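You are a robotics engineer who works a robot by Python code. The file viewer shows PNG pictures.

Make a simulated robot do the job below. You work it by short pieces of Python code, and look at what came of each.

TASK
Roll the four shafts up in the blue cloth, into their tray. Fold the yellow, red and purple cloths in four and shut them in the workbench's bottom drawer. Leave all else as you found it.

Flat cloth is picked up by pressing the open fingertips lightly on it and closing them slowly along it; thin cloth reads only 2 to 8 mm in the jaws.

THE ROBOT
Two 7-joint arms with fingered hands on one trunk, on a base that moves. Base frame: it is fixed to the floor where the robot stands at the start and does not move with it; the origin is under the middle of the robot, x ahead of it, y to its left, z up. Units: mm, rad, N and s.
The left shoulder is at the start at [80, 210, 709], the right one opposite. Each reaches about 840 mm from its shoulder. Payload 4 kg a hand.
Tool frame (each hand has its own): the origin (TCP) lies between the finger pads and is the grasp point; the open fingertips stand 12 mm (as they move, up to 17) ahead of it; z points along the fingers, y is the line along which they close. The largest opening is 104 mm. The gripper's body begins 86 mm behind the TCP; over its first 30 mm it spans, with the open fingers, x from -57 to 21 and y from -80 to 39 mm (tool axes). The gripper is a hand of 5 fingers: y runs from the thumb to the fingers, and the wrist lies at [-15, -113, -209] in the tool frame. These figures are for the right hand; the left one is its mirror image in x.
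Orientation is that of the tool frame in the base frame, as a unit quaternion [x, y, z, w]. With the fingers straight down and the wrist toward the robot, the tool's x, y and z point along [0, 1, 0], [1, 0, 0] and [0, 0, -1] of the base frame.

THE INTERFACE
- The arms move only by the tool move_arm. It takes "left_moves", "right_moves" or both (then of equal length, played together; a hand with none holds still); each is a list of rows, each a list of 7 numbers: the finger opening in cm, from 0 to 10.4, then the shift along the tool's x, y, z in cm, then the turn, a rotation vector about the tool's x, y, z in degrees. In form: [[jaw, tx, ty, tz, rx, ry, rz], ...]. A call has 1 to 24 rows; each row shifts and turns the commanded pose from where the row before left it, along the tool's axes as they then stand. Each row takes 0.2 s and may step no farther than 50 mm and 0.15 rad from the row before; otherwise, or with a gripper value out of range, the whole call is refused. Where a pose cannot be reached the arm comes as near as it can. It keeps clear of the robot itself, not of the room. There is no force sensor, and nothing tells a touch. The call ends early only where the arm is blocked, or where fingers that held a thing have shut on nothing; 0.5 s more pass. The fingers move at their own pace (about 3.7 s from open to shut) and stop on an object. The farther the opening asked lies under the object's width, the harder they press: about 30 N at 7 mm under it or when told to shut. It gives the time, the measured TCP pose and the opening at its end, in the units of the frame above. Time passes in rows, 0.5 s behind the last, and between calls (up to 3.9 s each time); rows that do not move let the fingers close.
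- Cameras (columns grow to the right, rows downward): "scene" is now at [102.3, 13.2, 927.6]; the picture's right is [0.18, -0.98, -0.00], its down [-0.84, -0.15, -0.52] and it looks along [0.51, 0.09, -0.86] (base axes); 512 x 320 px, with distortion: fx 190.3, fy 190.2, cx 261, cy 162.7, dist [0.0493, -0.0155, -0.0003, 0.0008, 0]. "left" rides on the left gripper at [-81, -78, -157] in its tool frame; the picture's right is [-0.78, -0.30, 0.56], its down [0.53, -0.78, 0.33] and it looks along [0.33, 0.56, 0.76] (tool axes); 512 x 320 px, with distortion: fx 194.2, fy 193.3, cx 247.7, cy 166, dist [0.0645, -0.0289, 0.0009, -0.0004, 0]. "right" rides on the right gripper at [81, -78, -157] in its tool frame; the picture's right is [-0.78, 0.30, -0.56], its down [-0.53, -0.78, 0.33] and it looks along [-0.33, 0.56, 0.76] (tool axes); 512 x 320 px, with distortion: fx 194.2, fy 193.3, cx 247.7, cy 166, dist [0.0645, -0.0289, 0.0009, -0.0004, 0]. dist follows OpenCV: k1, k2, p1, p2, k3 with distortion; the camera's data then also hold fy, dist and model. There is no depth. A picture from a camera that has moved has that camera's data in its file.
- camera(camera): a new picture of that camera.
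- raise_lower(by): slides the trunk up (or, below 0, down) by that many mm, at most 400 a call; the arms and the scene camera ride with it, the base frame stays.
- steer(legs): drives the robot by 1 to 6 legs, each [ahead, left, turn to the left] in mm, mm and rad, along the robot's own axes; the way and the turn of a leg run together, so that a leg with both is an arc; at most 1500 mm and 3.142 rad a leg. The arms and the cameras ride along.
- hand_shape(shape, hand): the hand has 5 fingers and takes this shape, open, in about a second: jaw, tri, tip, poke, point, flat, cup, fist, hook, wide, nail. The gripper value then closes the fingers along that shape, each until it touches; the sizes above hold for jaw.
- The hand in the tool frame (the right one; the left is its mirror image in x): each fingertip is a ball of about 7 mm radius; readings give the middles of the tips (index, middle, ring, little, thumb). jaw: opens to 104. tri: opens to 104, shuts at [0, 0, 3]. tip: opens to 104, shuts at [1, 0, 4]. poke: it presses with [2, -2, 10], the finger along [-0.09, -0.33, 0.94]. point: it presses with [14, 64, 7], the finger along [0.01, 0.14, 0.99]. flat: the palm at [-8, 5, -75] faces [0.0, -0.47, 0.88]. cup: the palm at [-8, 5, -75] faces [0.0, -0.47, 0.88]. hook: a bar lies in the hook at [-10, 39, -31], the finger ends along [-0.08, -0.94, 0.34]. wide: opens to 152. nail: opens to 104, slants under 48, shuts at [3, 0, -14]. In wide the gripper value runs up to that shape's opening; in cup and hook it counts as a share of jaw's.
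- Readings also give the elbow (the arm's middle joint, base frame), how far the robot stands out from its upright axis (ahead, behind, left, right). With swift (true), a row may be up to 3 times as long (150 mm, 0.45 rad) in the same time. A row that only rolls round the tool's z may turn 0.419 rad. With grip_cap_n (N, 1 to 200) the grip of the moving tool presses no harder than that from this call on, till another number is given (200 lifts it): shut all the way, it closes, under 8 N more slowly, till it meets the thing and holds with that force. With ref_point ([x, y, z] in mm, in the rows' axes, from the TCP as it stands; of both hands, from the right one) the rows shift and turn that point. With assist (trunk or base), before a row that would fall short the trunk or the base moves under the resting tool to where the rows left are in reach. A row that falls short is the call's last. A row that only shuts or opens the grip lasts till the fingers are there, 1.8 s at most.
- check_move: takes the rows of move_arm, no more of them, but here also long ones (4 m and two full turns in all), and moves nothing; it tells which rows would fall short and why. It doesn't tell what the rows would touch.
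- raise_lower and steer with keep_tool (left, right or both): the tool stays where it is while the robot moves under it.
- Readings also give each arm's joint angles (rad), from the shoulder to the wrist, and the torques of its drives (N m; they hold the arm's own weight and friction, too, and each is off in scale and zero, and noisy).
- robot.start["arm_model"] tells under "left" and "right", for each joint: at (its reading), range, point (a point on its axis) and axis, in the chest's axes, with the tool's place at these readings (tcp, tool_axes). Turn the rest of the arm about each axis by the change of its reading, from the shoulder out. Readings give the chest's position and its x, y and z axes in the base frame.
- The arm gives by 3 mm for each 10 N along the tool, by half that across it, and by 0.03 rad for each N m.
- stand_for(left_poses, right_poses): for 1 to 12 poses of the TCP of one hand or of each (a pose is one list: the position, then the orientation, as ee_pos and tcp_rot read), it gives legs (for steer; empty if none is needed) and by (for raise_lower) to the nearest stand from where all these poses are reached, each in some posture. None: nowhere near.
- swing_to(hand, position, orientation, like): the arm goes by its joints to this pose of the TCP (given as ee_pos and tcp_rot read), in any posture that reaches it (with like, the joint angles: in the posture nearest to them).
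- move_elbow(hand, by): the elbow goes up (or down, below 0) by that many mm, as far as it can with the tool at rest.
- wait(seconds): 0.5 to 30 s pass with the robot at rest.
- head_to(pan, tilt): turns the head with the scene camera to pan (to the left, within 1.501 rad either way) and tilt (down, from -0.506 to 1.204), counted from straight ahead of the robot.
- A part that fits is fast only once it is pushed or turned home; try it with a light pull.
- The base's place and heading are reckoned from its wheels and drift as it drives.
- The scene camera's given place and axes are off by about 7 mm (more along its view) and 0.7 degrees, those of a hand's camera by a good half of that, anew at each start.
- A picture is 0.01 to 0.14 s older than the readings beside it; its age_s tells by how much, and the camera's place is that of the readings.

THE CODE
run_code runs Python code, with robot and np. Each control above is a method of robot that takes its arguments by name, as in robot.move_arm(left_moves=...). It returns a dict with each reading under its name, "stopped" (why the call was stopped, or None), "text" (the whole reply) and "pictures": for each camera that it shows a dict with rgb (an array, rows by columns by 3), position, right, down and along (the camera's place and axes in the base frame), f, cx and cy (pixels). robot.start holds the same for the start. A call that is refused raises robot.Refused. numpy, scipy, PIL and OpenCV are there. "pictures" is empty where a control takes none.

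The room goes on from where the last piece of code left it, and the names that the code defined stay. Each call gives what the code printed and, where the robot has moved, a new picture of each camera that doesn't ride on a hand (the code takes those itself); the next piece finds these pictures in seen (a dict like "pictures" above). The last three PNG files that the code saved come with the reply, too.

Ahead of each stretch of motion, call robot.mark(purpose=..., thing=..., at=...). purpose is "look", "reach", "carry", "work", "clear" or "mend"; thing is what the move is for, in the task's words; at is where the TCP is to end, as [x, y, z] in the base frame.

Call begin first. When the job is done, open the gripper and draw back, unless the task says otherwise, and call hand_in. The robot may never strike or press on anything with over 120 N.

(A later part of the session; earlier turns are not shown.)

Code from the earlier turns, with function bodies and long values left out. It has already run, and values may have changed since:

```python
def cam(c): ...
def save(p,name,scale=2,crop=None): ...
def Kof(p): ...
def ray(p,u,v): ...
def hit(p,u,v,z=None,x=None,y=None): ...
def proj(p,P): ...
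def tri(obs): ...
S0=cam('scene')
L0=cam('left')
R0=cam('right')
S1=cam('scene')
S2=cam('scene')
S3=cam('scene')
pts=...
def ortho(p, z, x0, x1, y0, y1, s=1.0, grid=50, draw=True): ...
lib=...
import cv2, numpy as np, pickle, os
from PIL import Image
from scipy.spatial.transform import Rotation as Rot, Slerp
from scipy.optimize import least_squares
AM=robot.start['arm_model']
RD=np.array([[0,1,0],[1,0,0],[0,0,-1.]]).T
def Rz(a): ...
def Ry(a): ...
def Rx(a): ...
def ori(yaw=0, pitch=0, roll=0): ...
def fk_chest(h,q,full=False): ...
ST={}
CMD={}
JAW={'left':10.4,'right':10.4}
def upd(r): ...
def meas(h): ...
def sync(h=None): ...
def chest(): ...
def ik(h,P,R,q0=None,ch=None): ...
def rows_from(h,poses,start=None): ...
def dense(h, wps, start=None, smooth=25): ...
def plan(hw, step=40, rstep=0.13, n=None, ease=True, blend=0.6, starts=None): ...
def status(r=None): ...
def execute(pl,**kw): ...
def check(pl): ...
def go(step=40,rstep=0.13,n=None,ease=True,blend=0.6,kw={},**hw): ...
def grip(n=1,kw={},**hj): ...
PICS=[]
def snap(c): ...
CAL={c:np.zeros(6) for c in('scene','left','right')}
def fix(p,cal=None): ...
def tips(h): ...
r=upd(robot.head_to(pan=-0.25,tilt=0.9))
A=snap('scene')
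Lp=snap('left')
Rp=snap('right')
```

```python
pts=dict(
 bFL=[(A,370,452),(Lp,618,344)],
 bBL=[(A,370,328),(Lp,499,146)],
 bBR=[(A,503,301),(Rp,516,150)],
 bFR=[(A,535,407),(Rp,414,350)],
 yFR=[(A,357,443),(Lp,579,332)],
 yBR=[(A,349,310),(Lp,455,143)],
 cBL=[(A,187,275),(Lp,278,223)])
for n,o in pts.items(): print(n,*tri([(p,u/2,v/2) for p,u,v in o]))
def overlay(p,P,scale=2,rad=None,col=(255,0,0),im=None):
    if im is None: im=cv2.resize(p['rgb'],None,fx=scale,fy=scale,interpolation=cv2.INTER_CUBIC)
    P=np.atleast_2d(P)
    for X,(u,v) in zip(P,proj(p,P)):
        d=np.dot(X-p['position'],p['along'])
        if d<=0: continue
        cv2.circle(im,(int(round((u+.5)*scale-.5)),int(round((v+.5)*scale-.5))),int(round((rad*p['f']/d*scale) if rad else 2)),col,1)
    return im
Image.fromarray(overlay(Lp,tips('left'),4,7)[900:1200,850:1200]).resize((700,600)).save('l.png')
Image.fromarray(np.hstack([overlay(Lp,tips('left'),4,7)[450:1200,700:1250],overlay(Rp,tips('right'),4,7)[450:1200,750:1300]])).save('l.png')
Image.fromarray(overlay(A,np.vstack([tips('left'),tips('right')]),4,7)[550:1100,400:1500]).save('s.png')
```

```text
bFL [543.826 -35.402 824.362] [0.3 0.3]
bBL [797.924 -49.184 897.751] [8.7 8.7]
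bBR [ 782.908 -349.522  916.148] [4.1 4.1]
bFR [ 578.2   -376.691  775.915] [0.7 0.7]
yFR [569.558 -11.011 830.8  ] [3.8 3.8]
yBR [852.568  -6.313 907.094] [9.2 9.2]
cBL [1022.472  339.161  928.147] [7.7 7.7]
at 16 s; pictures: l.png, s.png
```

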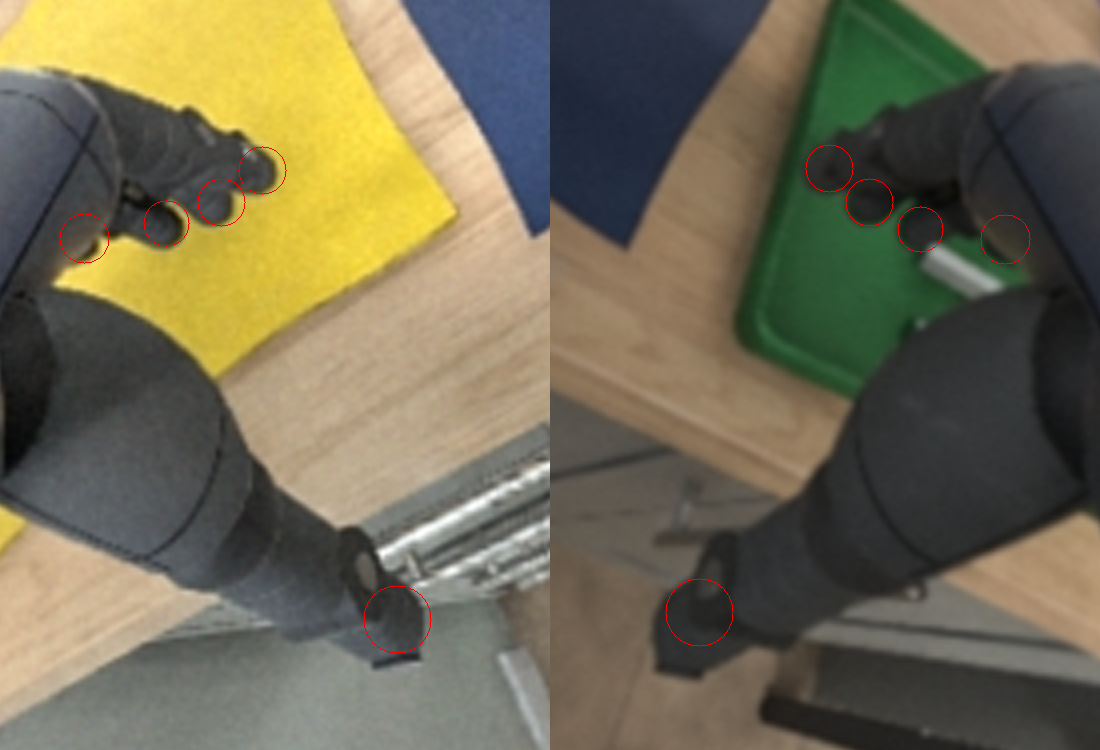

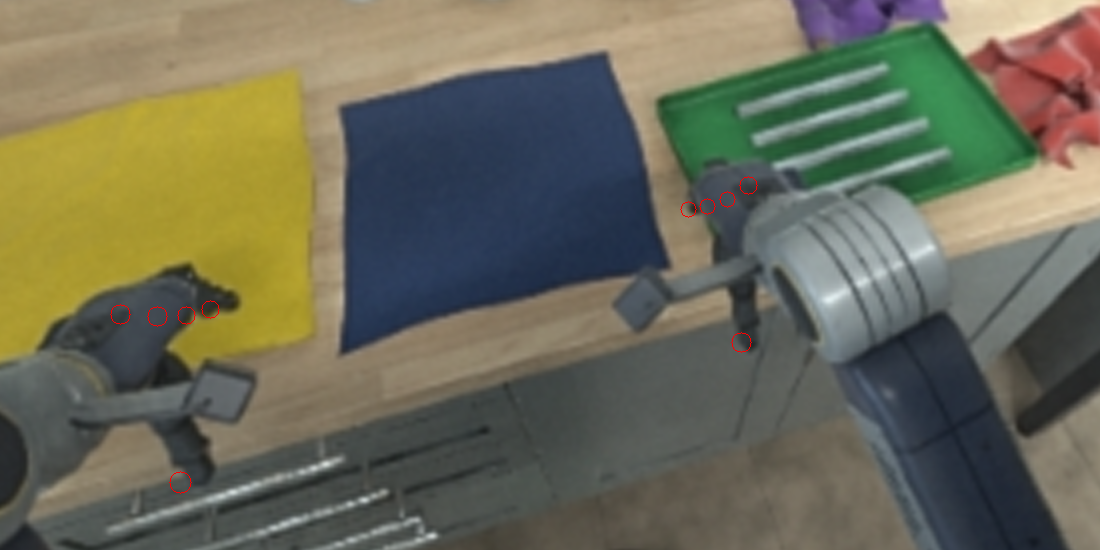

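```python
def adopt(p,c,station):
    p=dict(p);p['cam']=c;p['raw']={k:np.array(p[k],float) for k in('position','right','down','along')};p['station']=station;return p
s0,s1,s2,s3=[adopt(p,'scene',0) for p in(S0,S1,S2,S3)];l0=adopt(L0,'left',0);r0=adopt(R0,'right',0)
for p in (A,Lp,Rp): p['station']=1
def px(u,v,s=2): return ((u+.5)/s-.5,(v+.5)/s-.5)
TR={ # name: (on table plane?, obs)
 'yBR':(1,[(s1,393,322),(s2,405,525),(s3,383,343),(A,349,310),(Lp,455,143)]),
 'yBL':(1,[(s2,195,576),(s3,226,397),(A,181,349)]),
 'bBL':(1,[(s1,424,329),(s2,431,543),(s3,407,353),(A,370,328),(Lp,499,146)]),
 'bBR':(1,[(s1,578,322),(s2,578,510),(s3,520,316),(A,503,301),(Rp,516,150)]),
 'bFR':(1,[(s1,678,349),(s2,665,635),(s3,574,393),(A,535,407),(Rp,414,350)]),
 'bFL':(1,[(s1,435,369),(s3,441,451),(A,370,452),(Lp,618,344)]),
 'yFR':(1,[(s1,412,364),(s3,426,446),(A,357,443),(Lp,579,332)]),
 'cBL':(1,[(s2,222,499),(s3,209,332),(A,187,275),(Lp,278,223)]),
 'cFR':(1,[(s1,1012,330),(s2,968,559),(s3,780,320),(A,824,356)]),
 'cap':(0,[(s1,429,214),(s2,436,398),(s3,381,236),(A,351,192)]),
 'h1L':(0,[(s0,399,19),(s1,115,570)]),'h1R':(0,[(s0,655,33),(s1,409,511)]),
 'h4L':(0,[(s0,467,299),(l0,521,212)]),'h4R':(0,[(s0,585,313),(r0,322,157)]),
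 'h3L':(0,[(s0,457,260),(l0,378,48)]),
 'd12':(0,[(s0,793,113),(s1,546,520)]),
}
TRK={k:(f,[(p,)+px(u,v) for p,u,v in o]) for k,(f,o) in TR.items()}
tl,tr_=tips('left'),tips('right')
KN=[(A,tl[0])+px(628,850,4),(A,tl[4])+px(603,1022,4),(A,tr_[4])+px(1148,890,4),
    (Lp,tl[0])+px(958,621,4),(Lp,tl[1])+px(917,655,4),(Lp,tl[2])+px(861,676,4),
    (Rp,tr_[0])+px(1029,618,4),(Rp,tr_[1])+px(1070,653,4),(Rp,tr_[2])+px(1120,679,4)]
def bundle(TRK,KN,nst=2,zprior=None):
    names=list(TRK);X0=[tri([(fix(dict(p)),u,v) for p,u,v in TRK[n][1]])[0] for n in names]
    def camfix(p,x):
        q=fix(dict(p),{'scene':x[0:6],'left':x[6:12],'right':x[12:18]})
        s=p.get('station',1)
        if s==0:
            Rr=Rz(np.degrees(x[21]));q['position']=Rr@q['position']+np.r_[x[19:21],0]
            for k in('right','down','along'):q[k]=Rr@q[k]
        return q
    def res(x):
        o=[x[0:3]/5,x[3:6]/0.008,x[6:9]/2.5,x[9:12]/0.005,x[12:15]/2.5,x[15:18]/0.005,x[19:21]/5,[x[21]/0.008]]
        if zprior: o.append([(x[18]-zprior)/0.5])
        C={}
        for i,n in enumerate(names):
            X=x[22+3*i:25+3*i]
            if TRK[n][0]: o.append([(X[2]-x[18])/1.0])
            for p,u,v in TRK[n][1]:
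                if id(p) not in C:C[id(p)]=camfix(p,x)
                o.append((proj(C[id(p)],X)[0]-[u,v])/0.6)
        for p,X,u,v in KN:
            if id(p) not in C:C[id(p)]=camfix(p,x)
            o.append((proj(C[id(p)],X)[0]-[u,v])/0.7)
        return np.concatenate(o)
    x0=np.r_[np.zeros(18),910,0,0,0,np.ravel(X0)]
    s=least_squares(res,x0,loss='soft_l1',x_scale='jac')
    x=s.x;cov=np.linalg.inv(s.jac.T@s.jac)
    print('cost',s.cost,'n',len(s.fun),'z',x[18],'+-',cov[18,18]**.5,'station',x[19:22])
    for i,c in enumerate(('scene','left','right')): print(c,x[6*i:6*i+3],np.degrees(x[6*i+3:6*i+6]))
    return x,{n:x[22+3*i:25+3*i] for i,n in enumerate(names)},s
x,PT,sol=bundle(TRK,KN)
for n in PT: print(n,PT[n])
print(np.round(sol.fun,1))
```

```text
cost 23.62864126577052 n 158 z 908.2883845192896 +- 1.3834393871664368 station [-0.259 -0.043  0.002]
scene [-3.352  0.543 -8.255] [ 0.005 -0.442  0.032]
left [ 0.697 -1.572 -0.498] [-0.226  0.222  0.143]
right [ 0.434 -0.284  0.571] [ 0.029 -0.145  0.069]
yBR [851.708  -0.375 908.704]
yBL [825.422 323.86  908.434]
bBL [786.52  -46.377 908.045]
bBR [ 794.318 -345.222  908.038]
bFR [ 512.794 -345.769  908.193]
bFL [504.875 -47.024 908.287]
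yFR [529.638 -25.491 908.526]
cBL [1064.15   375.206  908.206]
cFR [ 487.829 -936.606  908.187]
cap [ 970.21   -75.373 1119.878]
h1L [449.965 185.056 792.411]
h1R [445.731 -17.718 798.059]
h4L [445.761 182.696 408.564]
h4R [449.194 -17.411 410.658]
h3L [441.648 181.849 510.611]
d12 [ 503.131 -167.238  719.146]
[-0.7  0.1 -1.7  0.  -1.   0.1  0.3 -0.6 -0.2 -0.8  0.8  0.5  0.2 -0.1  0.2  0.1 -0.5  0.2 -0.1 -0.   0.2  0.4  1.8  1.1 -0.6 -0.5 -1.  -1.2 -0.2  0.2  0.6
  0.6  0.1  0.   0.1 -0.7  0.3  0.9 -0.2 -0.2 -1.1 -1.  -0.6 -0.6 -0.1  0.3  0.1  0.4  1.3 -0.3 -0.3  2.1 -1.5 -0.8 -0.2 -0.6 -0.5  0.5  0.  -0.6  0.2 -0.1
  0.9  0.2  0.  -0.3  0.7  0.3  0.5  1.9 -0.2 -2.7 -0.  -0.3 -0.1 -0.   1.  -0.1  0.7  0.1 -0.7  0.2  0.   0.4  0.2 -0.2  0.2 -0.6 -0.1  0.3 -0.1  1.2 -0.3
 -0.3  1.4  0.1 -0.6 -0.4  0.6 -0.1 -0.6 -0.2  0.6 -0.2  0.8  0.2 -0.4  0.2 -0.1  0.3 -0.1 -0.4  0.5 -0.4 -0.3  0.5  0.6  0.1 -0.4 -0.2  0.1  0.  -0.1 -0.
 -1.  -0.7  0.3 -0.  -0.4  0.6  0.1 -0.1 -0.7 -0.2  0.1 -0.1  0.   0.  -0.1 -0.   0.4  1.5 -0.5  0.4  0.7 -0.7 -0.7  0.4 -0.5 -0.3 -0.1 -0.1  0.   0.5 -0.1
 -0.   0.4  0.5]
at 16 s; pictures: none, as the robot has not moved
```

```python
CAL['scene'][:]=x[0:6];CAL['left'][:]=x[6:12];CAL['right'][:]=x[12:18]
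for p in PICS+[s0,s1,s2,s3,l0,r0]: fix(p)
ZT=907.
a=ortho(A,ZT+12,470,800,-800,-350,2.2);b=ortho(s2,ZT+12,470,800,-800,-350,2.2)
Image.fromarray(a).save('o.png');Image.fromarray(b).save('o2.png')
Image.fromarray(np.hstack([cv2.resize(A['rgb'][130:200,255:370],None,fx=6,fy=6,interpolation=cv2.INTER_CUBIC),cv2.resize(s2['rgb'][240:310,305:430],None,fx=6,fy=6,interpolation=cv2.INTER_CUBIC)])).save('z.png')
```

```text
at 16 s; pictures: o.png, o2.png, z.png
```

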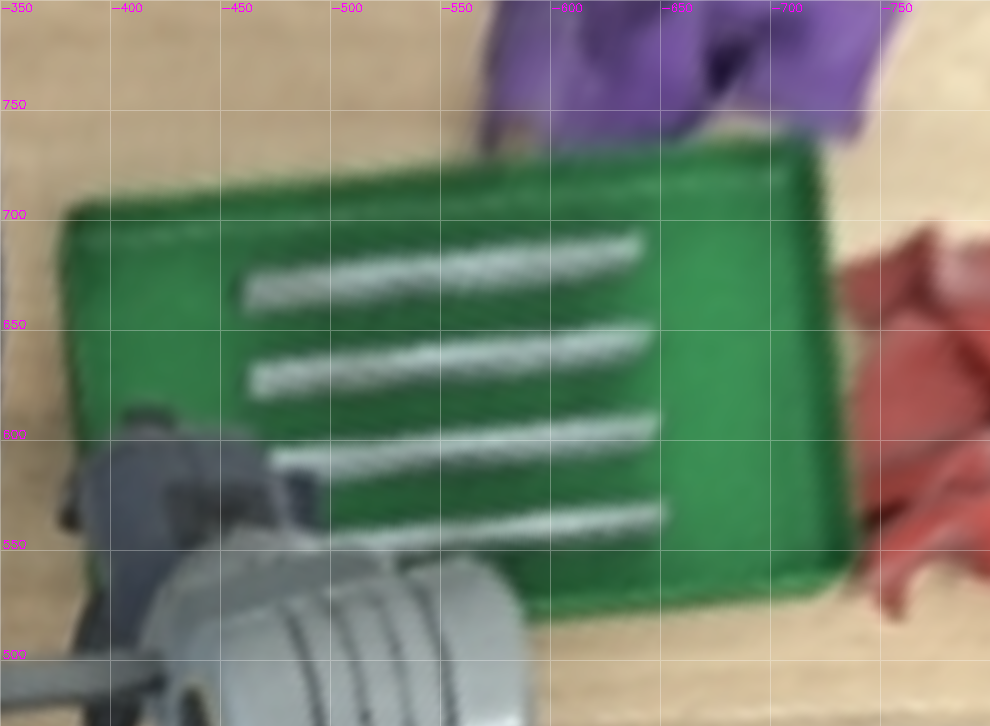

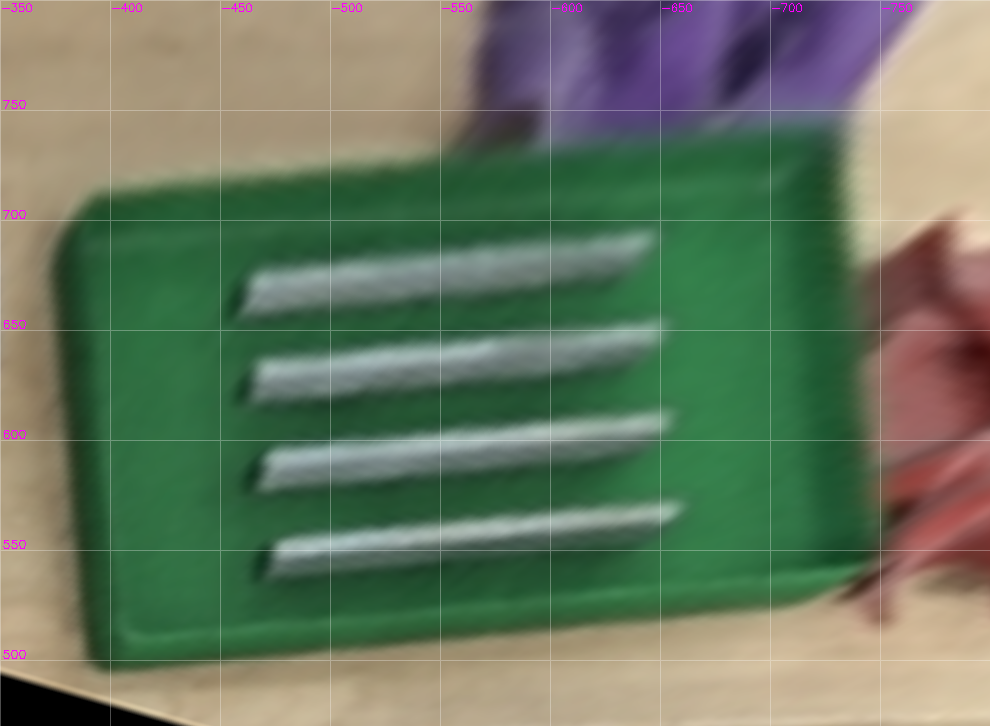

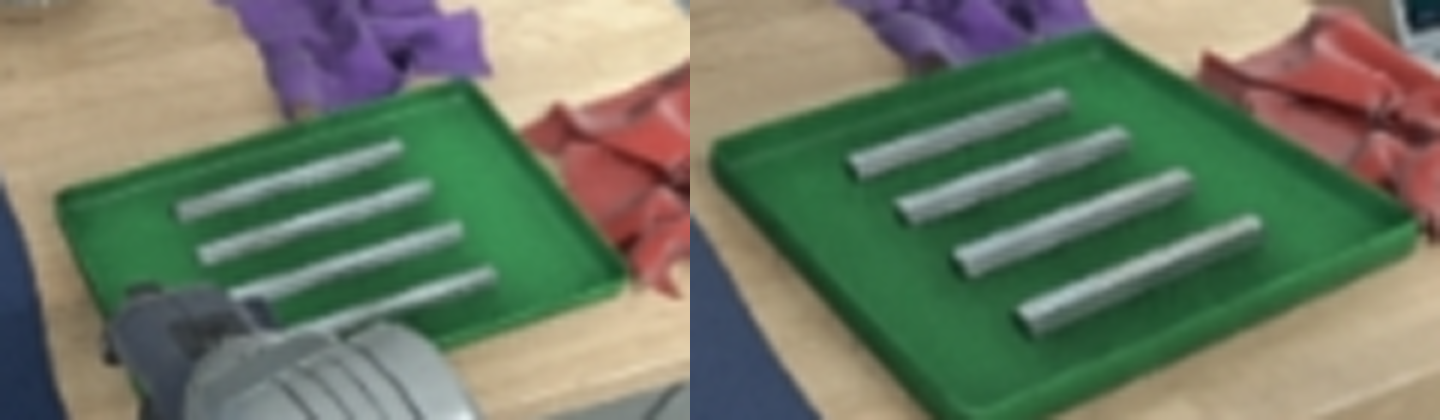

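```python
Rt=ori(6.3)
pre=np.array([677,-547,975.])
pl=plan({'right':[([560,-465,1010],ori(3),5.5),(pre,Rt,2.7)]},step=28)
check(pl)
robot.mark(purpose="reach", thing="first shaft", at=[677,-547,922])
r=execute(pl)
print(ST['right_fingertips'],ST['right_joint angles'],ST['right_joint torques'],ST['chest position'])
Rp=snap('right');A=snap('scene')
Image.fromarray(overlay(Rp,tips('right'),2,7)).save('r.png')
Image.fromarray(ortho(Rp,ZT+12,470,800,-750,-350,2.2)).save('o.png')
```

```text
12 rows; every row is in reach
right fingertips at the last pose, as now bent (base frame): [[733.0, -535.0, 973.0], [736.0, -552.0, 972.0], [738.0, -569.0, 976.0], [737.0, -584.0, 995.0], [617.0, -554.0, 974.0]]
t=19.3 | L [ 456.8    4.1 1023.1] w=103.7 err [ 0.  -0.3  0.2] 0.0deg | R [ 676.1 -547.   976.2] w=25.9 err [-0.9  0.   1.2] 0.2deg 
[[6.8, 20.4, 3.8], [-10.7, 20.3, 4.6], [-27.2, 21.0, 0.2], [-43.2, 23.1, -11.3], [0.0, -21.5, 2.7]] [0.248, 0.524, 0.12, 1.424, 0.227, -1.363, -0.456] [-0.35, 10.57, -0.41, 5.92, 0.4, 0.69, 0.02] [103.2, -233.7, 1328.5]
at 19 s; pictures: scene, r.png, o.png
```

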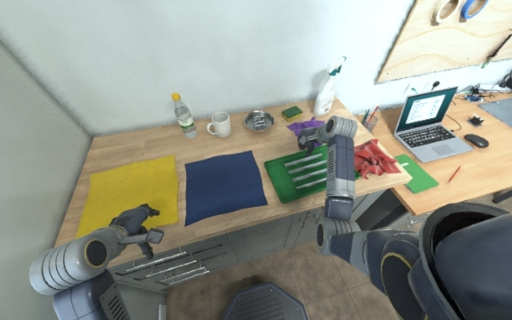

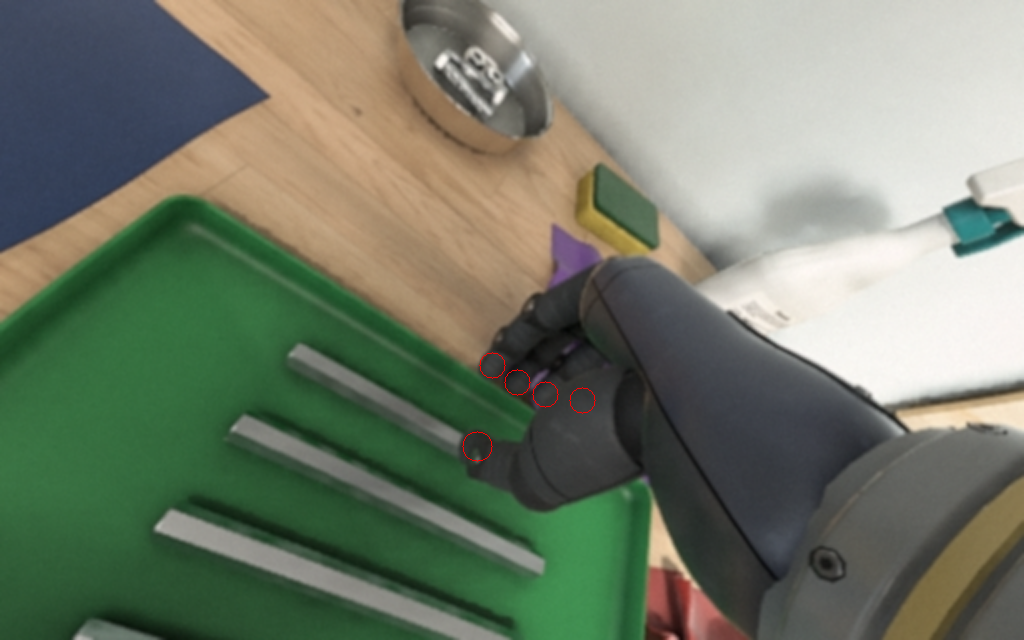

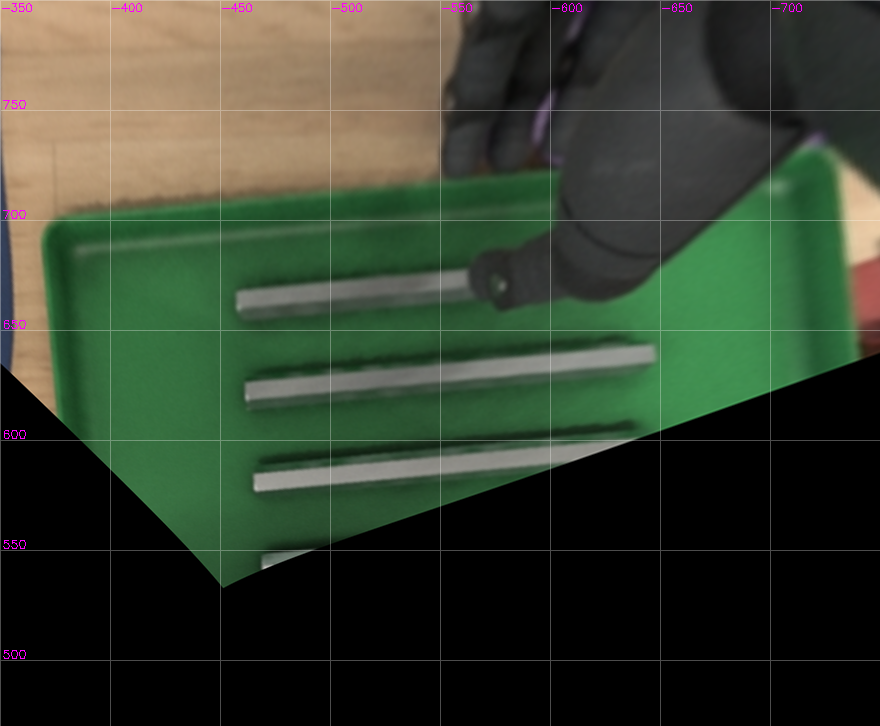

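```python
R1=Rp;A1=A
Image.fromarray(cv2.resize(Rp['rgb'][160:290,65:200],None,fx=7,fy=7,interpolation=cv2.INTER_CUBIC)).save('z.png')
Image.fromarray(ortho(Rp,ZT+17,530,720,-680,-430,4,grid=10)).save('o.png')
Image.fromarray(ortho(A,ZT+17,530,720,-680,-430,4,grid=10)).save('o2.png')
print(Rp['position'])
```

```text
[ 589.903 -475.401 1133.199]
at 19 s; pictures: z.png, o.png, o2.png
```

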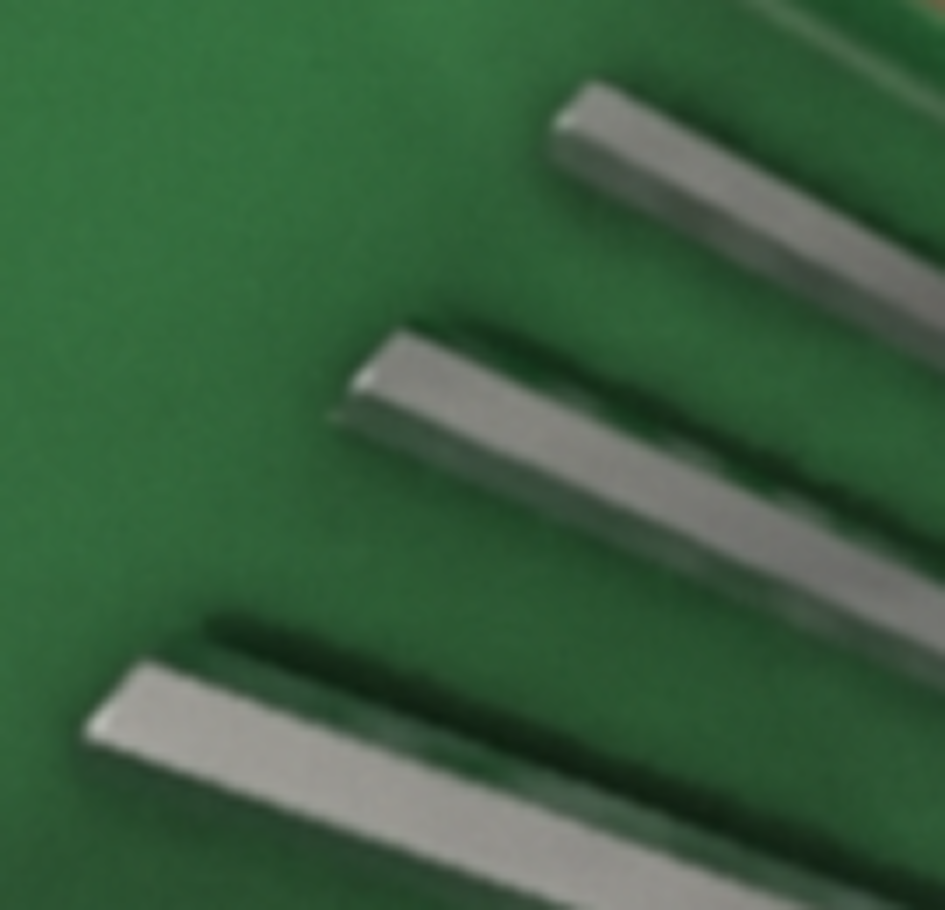

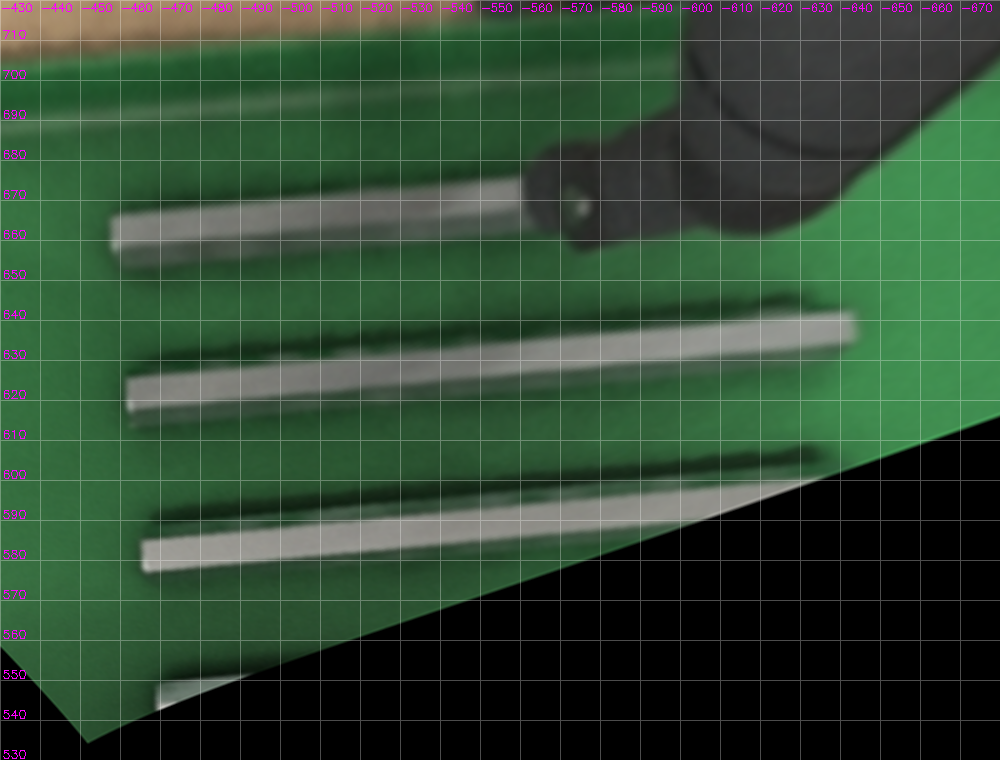

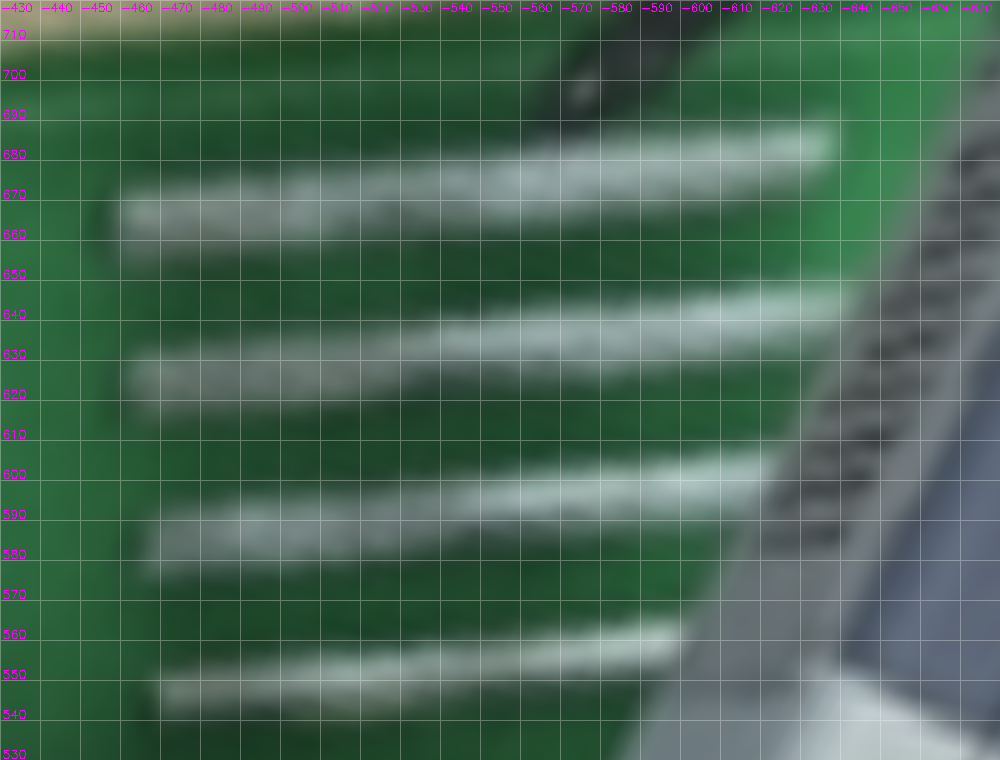

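```python
Rt=ori(5.3)
SH=[np.array(v,float) for v in([670.5,-544],[630,-548],[589.5,-552],[549.5,-556])]
robot.mark(purpose="reach", thing="first shaft", at=[670.5,-544,921])
go(right=[([*SH[0],945],Rt,2.7),([*SH[0],921],Rt,2.7)],step=[20,12])
print(ST['right_fingertips'],ST['right_joint torques'])
r=grip(right=0.5,kw=dict(grip_cap_n=18))
print(ST['right_fingertips'],ST['right_joint torques'])
Rp=snap('right');save(Rp,'r.png')
```

```text
t=20.7 | L [ 455.3    5.1 1023.1] w=103.7 err [-1.5  0.7  0.2] 0.1deg | R [ 672.6 -544.4  933.1] w=26.3 err [ 2.1 -0.4 12.1] 2.2deg 
[[6.8, 20.4, 3.8], [-10.9, 17.9, 3.3], [-27.2, 21.0, 0.2], [-43.2, 23.1, -11.3], [0.0, -21.5, 2.7]] [0.07, 1.84, -0.14, -0.38, -0.69, -0.98, -0.08]
t=21.8 | L [ 456.4    4.7 1023.2] w=103.7 err [-0.4  0.3  0.3] 0.1deg | R [ 670.7 -544.   926.4] w=7.6 err [0.2 0.  5.4] 0.4deg 
[[5.8, 11.3, 4.3], [-11.2, 10.6, 4.7], [-28.0, 8.7, 0.3], [-41.9, 7.1, -12.2], [-0.4, -14.3, 3.3]] [0.09, 7.15, -0.1, 3.32, -0.06, 0.2, -0.04]
at 22 s; pictures: scene, r.png
```

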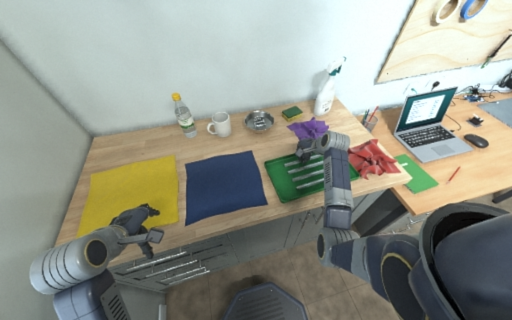

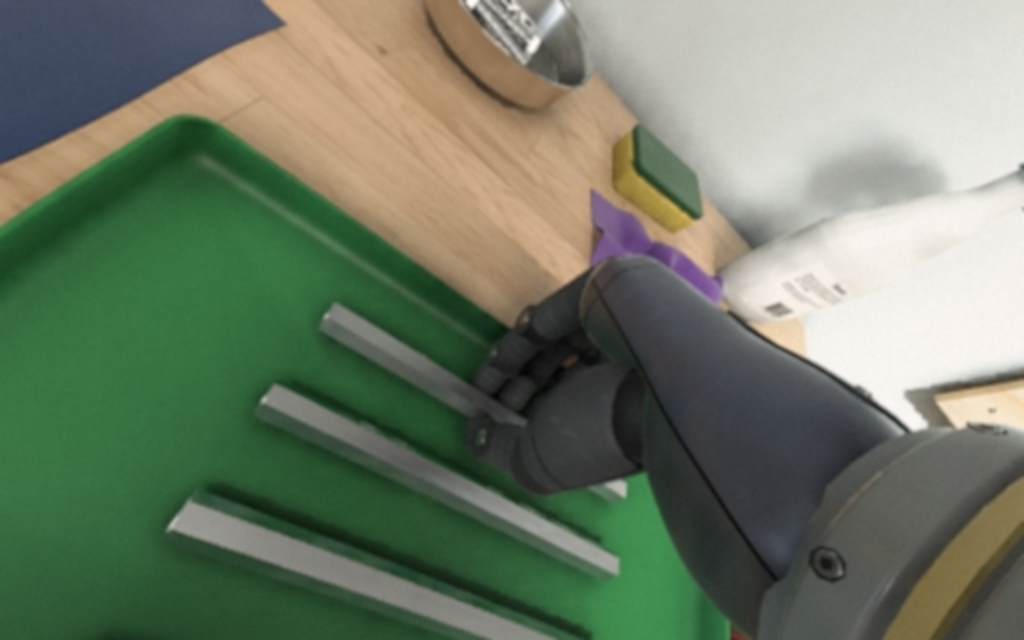

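```python
R2=Rp
def crop(p,u0,v0,u1,v1,s=6,P=None,rad=None):
    im=overlay(p,P,s,rad) if P is not None else cv2.resize(p['rgb'],None,fx=s,fy=s,interpolation=cv2.INTER_CUBIC)
    return np.ascontiguousarray(im[int(v0*s):int(v1*s),int(u0*s):int(u1*s)])
def gam(im,g=0.7): return (255*(im/255.)**g).astype(np.uint8)
Image.fromarray(gam(crop(R2,190,140,330,270,7,tips('right'),7))).save('z.png')
Image.fromarray(crop(R2,70,140,205,280,7)).save('z2.png')
print(tips('right'))
```

```text
[[ 681.459 -537.206  922.169]
 [ 682.303 -554.2    921.794]
 [ 681.899 -571.098  926.209]
 [ 681.474 -585.072  938.722]
 [ 656.519 -545.696  923.001]]
at 22 s; pictures: z.png, z2.png
```

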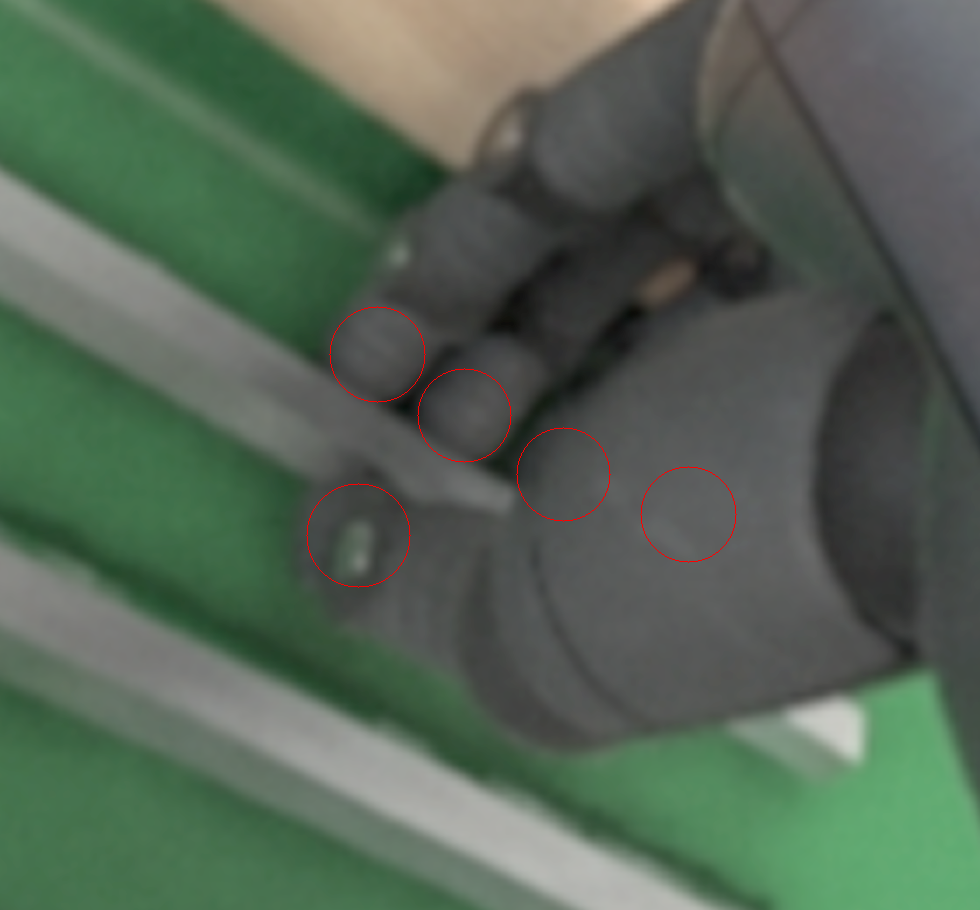

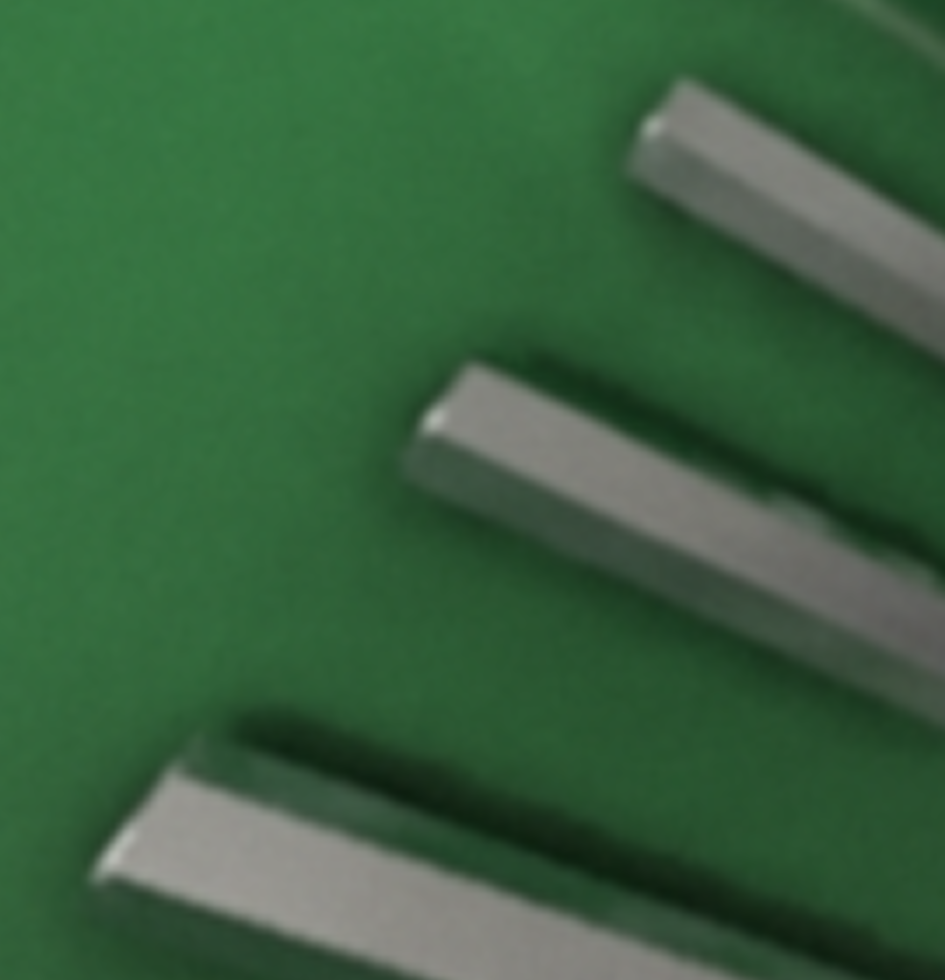

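```python
def cp(u,v,u0,v0,s): return ((u+.5)/s-.5+u0,(v+.5)/s-.5+v0)
for a,b in [((143,660),(178,765)),((85,737),(95,880)),((402,329),(472,362)),((351,388),(422,428)),((594,80),(685,77))]:
    print(tri([(R1,)+cp(*a,65,160,7),(R2,)+cp(*b,70,140,7)]))
print('T3 right end',tri([(R1,)+px(543,567),(R2,)+px(617,568)]))
print('tray corner',tri([(R1,)+px(185,196),(R2,)+px(188,116)]))
print('blue corner',tri([(R1,)+px(270,97),(R2,)+px(287,24)]))
print('knot',tri([(R1,)+px(358,111),(R2,)+px(382,49)]))
```

```text
(array([ 585.872, -466.989,  960.065]), array([0.1, 0.1]))
(array([ 578.21 , -467.15 ,  944.278]), array([0.1, 0.1]))
(array([ 624.277, -462.251,  932.166]), array([0.1, 0.1]))
(array([ 614.943, -463.249,  941.503]), array([0., 0.]))
(array([ 663.679, -458.563,  930.236]), array([0.2, 0.2]))
T3 right end (array([ 637.699, -640.598,  927.301]), array([0., 0.]))
tray corner (array([ 689.936, -378.209,  932.829]), array([0.6, 0.6]))
blue corner (array([ 787.766, -347.937,  915.791]), array([0.4, 0.4]))
knot (array([ 835.822, -379.114,  913.133]), array([0.2, 0.2]))
at 22 s; pictures: none, as the robot has not moved
```

```python
robot.mark(purpose="carry", thing="first shaft onto the blue cloth", at=[690,-192,924])
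go(right=[([*SH[0],940],Rt),([SH[0][0],SH[0][1]+5,968],Rt)],step=[8,16])
print(ST['right_fingertips'],ST['right_joint torques'])
Rp=snap('right');save(Rp,'r.png')
```

```text
t=23.4 | L [ 456.8    4.1 1023.2] w=103.7 err [ 0.  -0.3  0.3] 0.0deg | R [ 670.2 -539.5  969.3] w=4.3 err [-0.3 -0.5  1.3] 0.2deg 
[[5.7, 8.9, 4.2], [-10.4, 8.9, 4.0], [-28.0, 10.9, 0.1], [-42.3, 12.1, -12.0], [-0.3, -11.0, 2.9]] [0.02, 11.06, -0.26, 5.43, 0.36, 0.68, 0.02]
at 23 s; pictures: scene, r.png
```

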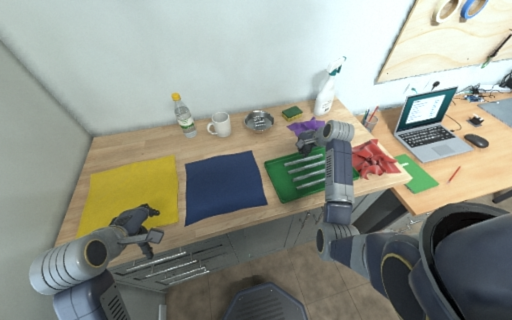

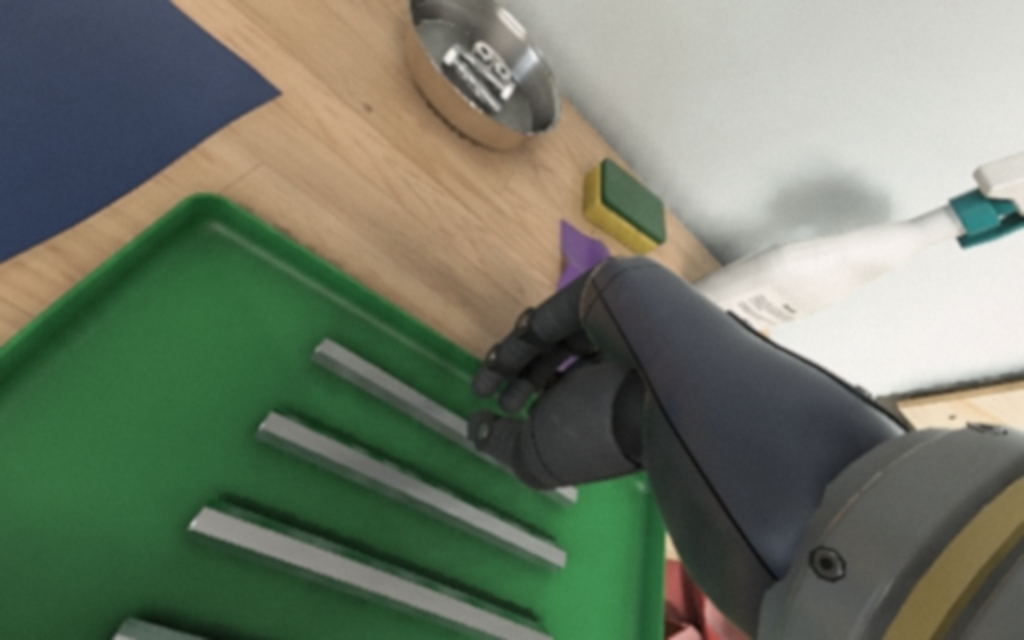

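```python
R3=Rp
def toolhit(p,h,u,v,xt):
    st=p['st'];P=np.array(st[h+'_ee_pos']);R=Rot.from_quat(st[h+'_tcp_rot']).as_matrix()
    o=R.T@(p['position']-P);d=R.T@ray(p,u,v);return o+d*(xt-o[0])/d[0]
for n,(u,v) in dict(DIP=(400,252),PIP=(505,135),thumbdisk=(352,550)).items():
    for xt in(10,15,20,25): print(n,toolhit(R2,'right',*cp(u,v,190,140,7),xt))
Ra=PICS[2]
print('tray corner',tri([(R1,)+px(185,196),(R2,)+px(188,116),(Ra,)+px(529,214)]))
print('blue corner',tri([(R1,)+px(270,97),(R2,)+px(287,24),(R3,)+px(282,94),(Ra,)+px(516,150)]))
print('knot',tri([(R1,)+px(358,111),(R2,)+px(382,49),(R3,)+px(368,107),(Ra,)+px(547,149)]))
# table height by matching the wood between two hand pictures
def zscan(p,q,box,zs):
    out=[]
    for z in zs:
        a,b=[cv2.cvtColor(ortho(k,z,*box,1,draw=False),cv2.COLOR_RGB2GRAY).astype(np.float32) for k in(p,q)]
        a=cv2.GaussianBlur(a,(0,0),1.5)-cv2.GaussianBlur(a,(0,0),8);b=cv2.GaussianBlur(b,(0,0),1.5)-cv2.GaussianBlur(b,(0,0),8)
        out.append((a*b).sum()/np.sqrt((a*a).sum()*(b*b).sum()))
    return np.round(out,2)
zs=np.arange(900,920,1.5);print(zs)
print(zscan(R1,R2,(740,860,-520,-360),zs));print(zscan(Ra,R2,(740,860,-520,-360),zs));print(zscan(Ra,R1,(740,860,-520,-360),zs))
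Image.fromarray(np.hstack([ortho(k,ZT+17,600,760,-660,-430,2,grid=20) for k in(R1,R3)])).save('o.png')
```

```text
DIP [10.    25.553  0.075]
DIP [ 15.     18.236 -11.027]
DIP [ 20.     10.919 -22.129]
DIP [ 25.      3.602 -33.231]
PIP [ 10.     39.039 -19.673]
PIP [ 15.     30.768 -29.378]
PIP [ 20.     22.497 -39.084]
PIP [ 25.     14.226 -48.789]
thumbdisk [ 10.    -24.27  -16.998]
thumbdisk [ 15.    -28.064 -26.892]
thumbdisk [ 20.    -31.857 -36.787]
thumbdisk [ 25.    -35.65  -46.681]
tray corner (array([ 688.257, -379.744,  934.984]), array([0.8, 0.6, 0.8]))
blue corner (array([ 791.941, -345.194,  911.127]), array([0.4, 1.1, 0.3, 0.7]))
knot (array([ 837.729, -378.42 ,  911.248]), array([0.2, 0.6, 0.1, 0.6]))
[900.  901.5 903.  904.5 906.  907.5 909.  910.5 912.  913.5 915.  916.5 918.  919.5]
[0.29 0.4  0.52 0.63 0.73 0.8  0.86 0.89 0.9  0.89 0.84 0.77 0.68 0.6 ]
[0.26 0.25 0.26 0.29 0.34 0.38 0.41 0.43 0.44 0.42 0.39 0.35 0.32 0.3 ]
[-0.09 -0.08 -0.04  0.04  0.14  0.23  0.29  0.34  0.34  0.3   0.23  0.15  0.08  0.03]
at 23 s; pictures: o.png
```

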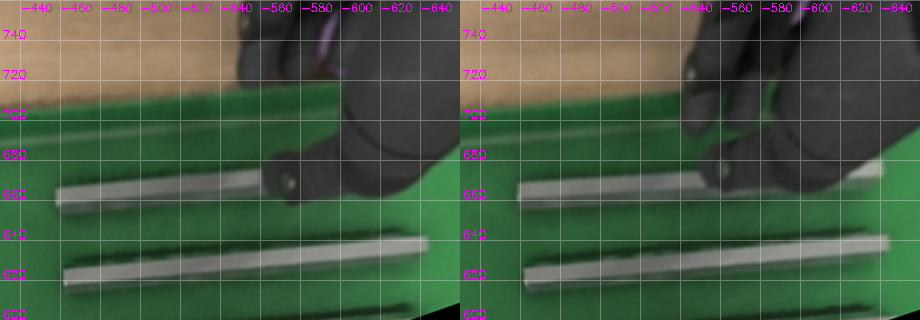

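```python
ZT=911.
Rt=ori(5.3,-5)
robot.mark(purpose="mend", thing="first shaft, gripped anew", at=[666.5,-544,923])
go(right=[([667,-544,945],Rt,2.35),([666.5,-544,921.5],Rt,2.35)],step=[12,8])
print(tips('right'),ST['right_joint torques'])
```

```text
t=25.1 | L [ 455.9    4.8 1023.2] w=103.7 err [-0.9  0.4  0.3] 0.1deg | R [ 665.8 -544.7  927.6] w=24.1 err [-0.7 -0.7  6.1] 0.2deg 
[[ 684.246 -536.301  924.81 ]
 [ 686.135 -553.802  924.859]
 [ 687.158 -570.673  929.353]
 [ 689.533 -585.705  941.513]
 [ 646.18  -547.79   924.698]] [-0.88, 6.14, -0.66, 2.47, -0.08, 0.17, -0.04]
at 25 s; pictures: scene
```

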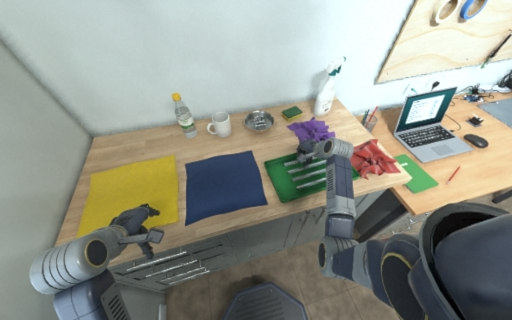

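```python
R4=snap('right')
Image.fromarray(gam(crop(R4,190,130,330,260,7,tips('right'),7))).save('z.png')
Image.fromarray(gam(crop(Ra,250,150,320,220,12))).save('z2.png')
for box in [(560,650,-500,-440),(600,650,-660,-600)]:
    zs=np.arange(918,940,2);print(zs);print(zscan(R1,R4,box,zs));print(zscan(R3,R4,box,zs))
print(ST['right_fingertips'])
```

```text
[918 920 922 924 926 928 930 932 934 936 938]
[0.78 0.84 0.89 0.93 0.96 0.97 0.98 0.96 0.93 0.87 0.78]
[0.89 0.93 0.95 0.97 0.98 0.98 0.97 0.94 0.91 0.84 0.76]
[918 920 922 924 926 928 930 932 934 936 938]
[0.73 0.79 0.84 0.89 0.92 0.94 0.95 0.94 0.92 0.89 0.86]
[0.76 0.79 0.81 0.82 0.83 0.82 0.8  0.78 0.75 0.72 0.68]
[[6.7, 18.8, 4.5], [-10.9, 19.1, 4.5], [-27.8, 19.0, 0.0], [-43.0, 21.1, -12.0], [-1.3, -20.0, 1.1]]
at 25 s; pictures: z.png, z2.png
```

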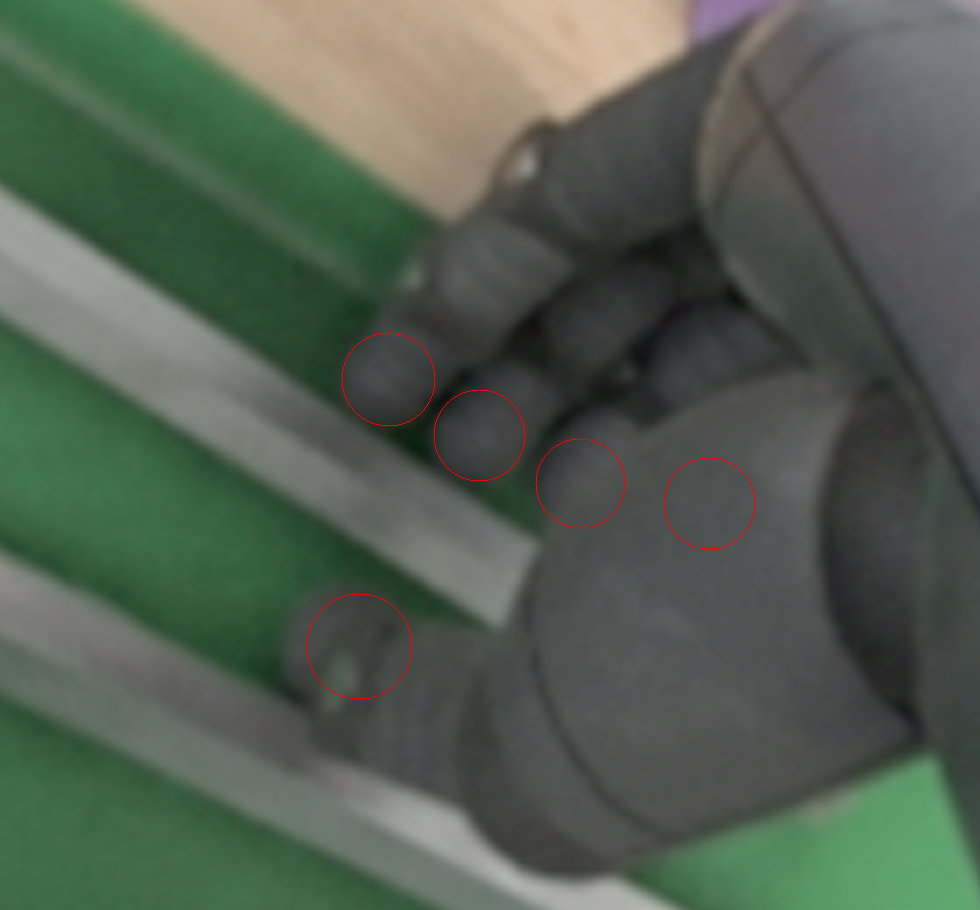

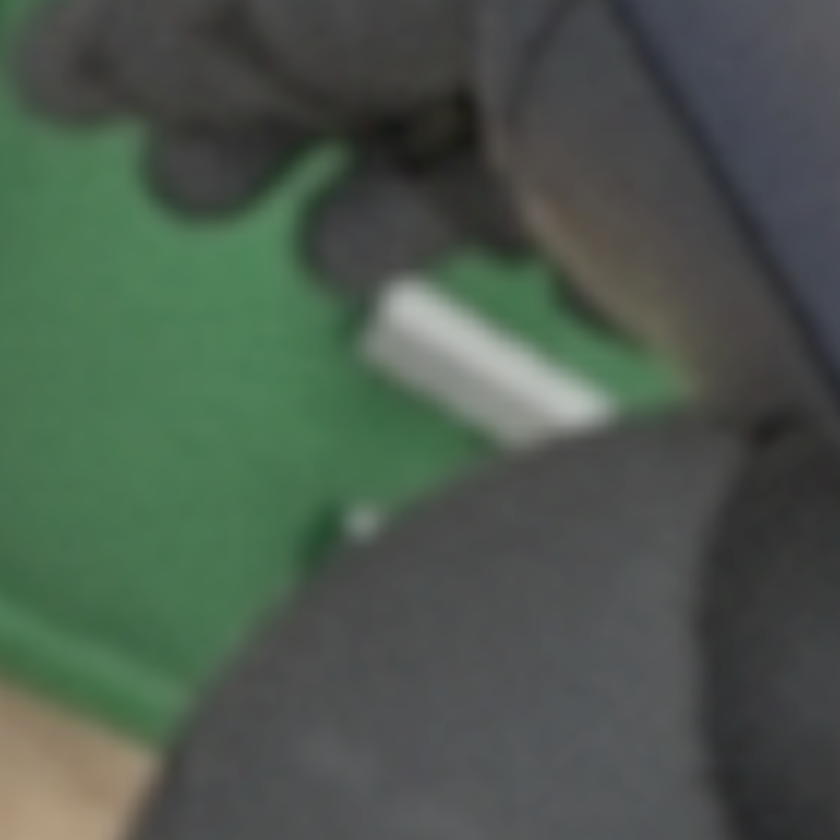

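```python
Rt=ori(5.3,-2)
go(right=[([668,-544,921],Rt,1.85)],n=2,ease=False)
print(tips('right'),ST['right_fingertips'],ST['right_joint torques'])
```

```text
t=26.0 | L [ 456.3    4.5 1023.2] w=103.7 err [-0.5  0.1  0.3] 0.1deg | R [ 667.5 -544.7  925. ] w=18.0 err [-0.5 -0.7  4. ] 0.3deg 
[[ 679.539 -537.806  922.586]
 [ 683.088 -553.554  921.798]
 [ 682.675 -571.957  925.552]
 [ 685.623 -586.532  937.252]
 [ 657.52  -545.695  923.002]] [[5.8, 12.5, 2.9], [-10.2, 14.6, 3.8], [-28.5, 12.7, 0.0], [-43.3, 14.8, -11.6], [-0.1, -10.1, 1.6]] [-0.4, 6.96, -0.34, 3.79, 0.26, 0.26, -0.05]
at 26 s; pictures: scene
```

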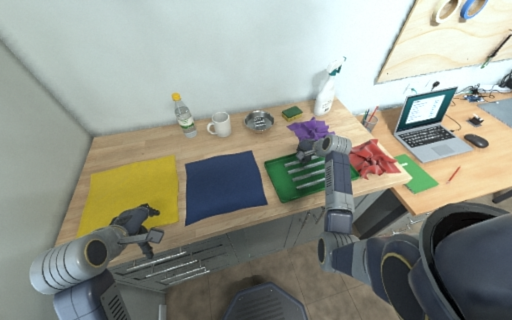

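```python
R5=snap('right')
Image.fromarray(gam(crop(R5,190,130,330,260,7,tips('right'),7))).save('z.png')
save(R5,'r.png')
Image.fromarray(np.hstack([ortho(k,928,600,720,-660,-430,2.5,grid=20) for k in(R3,R5)])).save('o.png')
r=robot.camera(camera='right');print(r['text'][:900])
```

```text
taken
at 26 s; pictures: z.png, r.png, o.png
```

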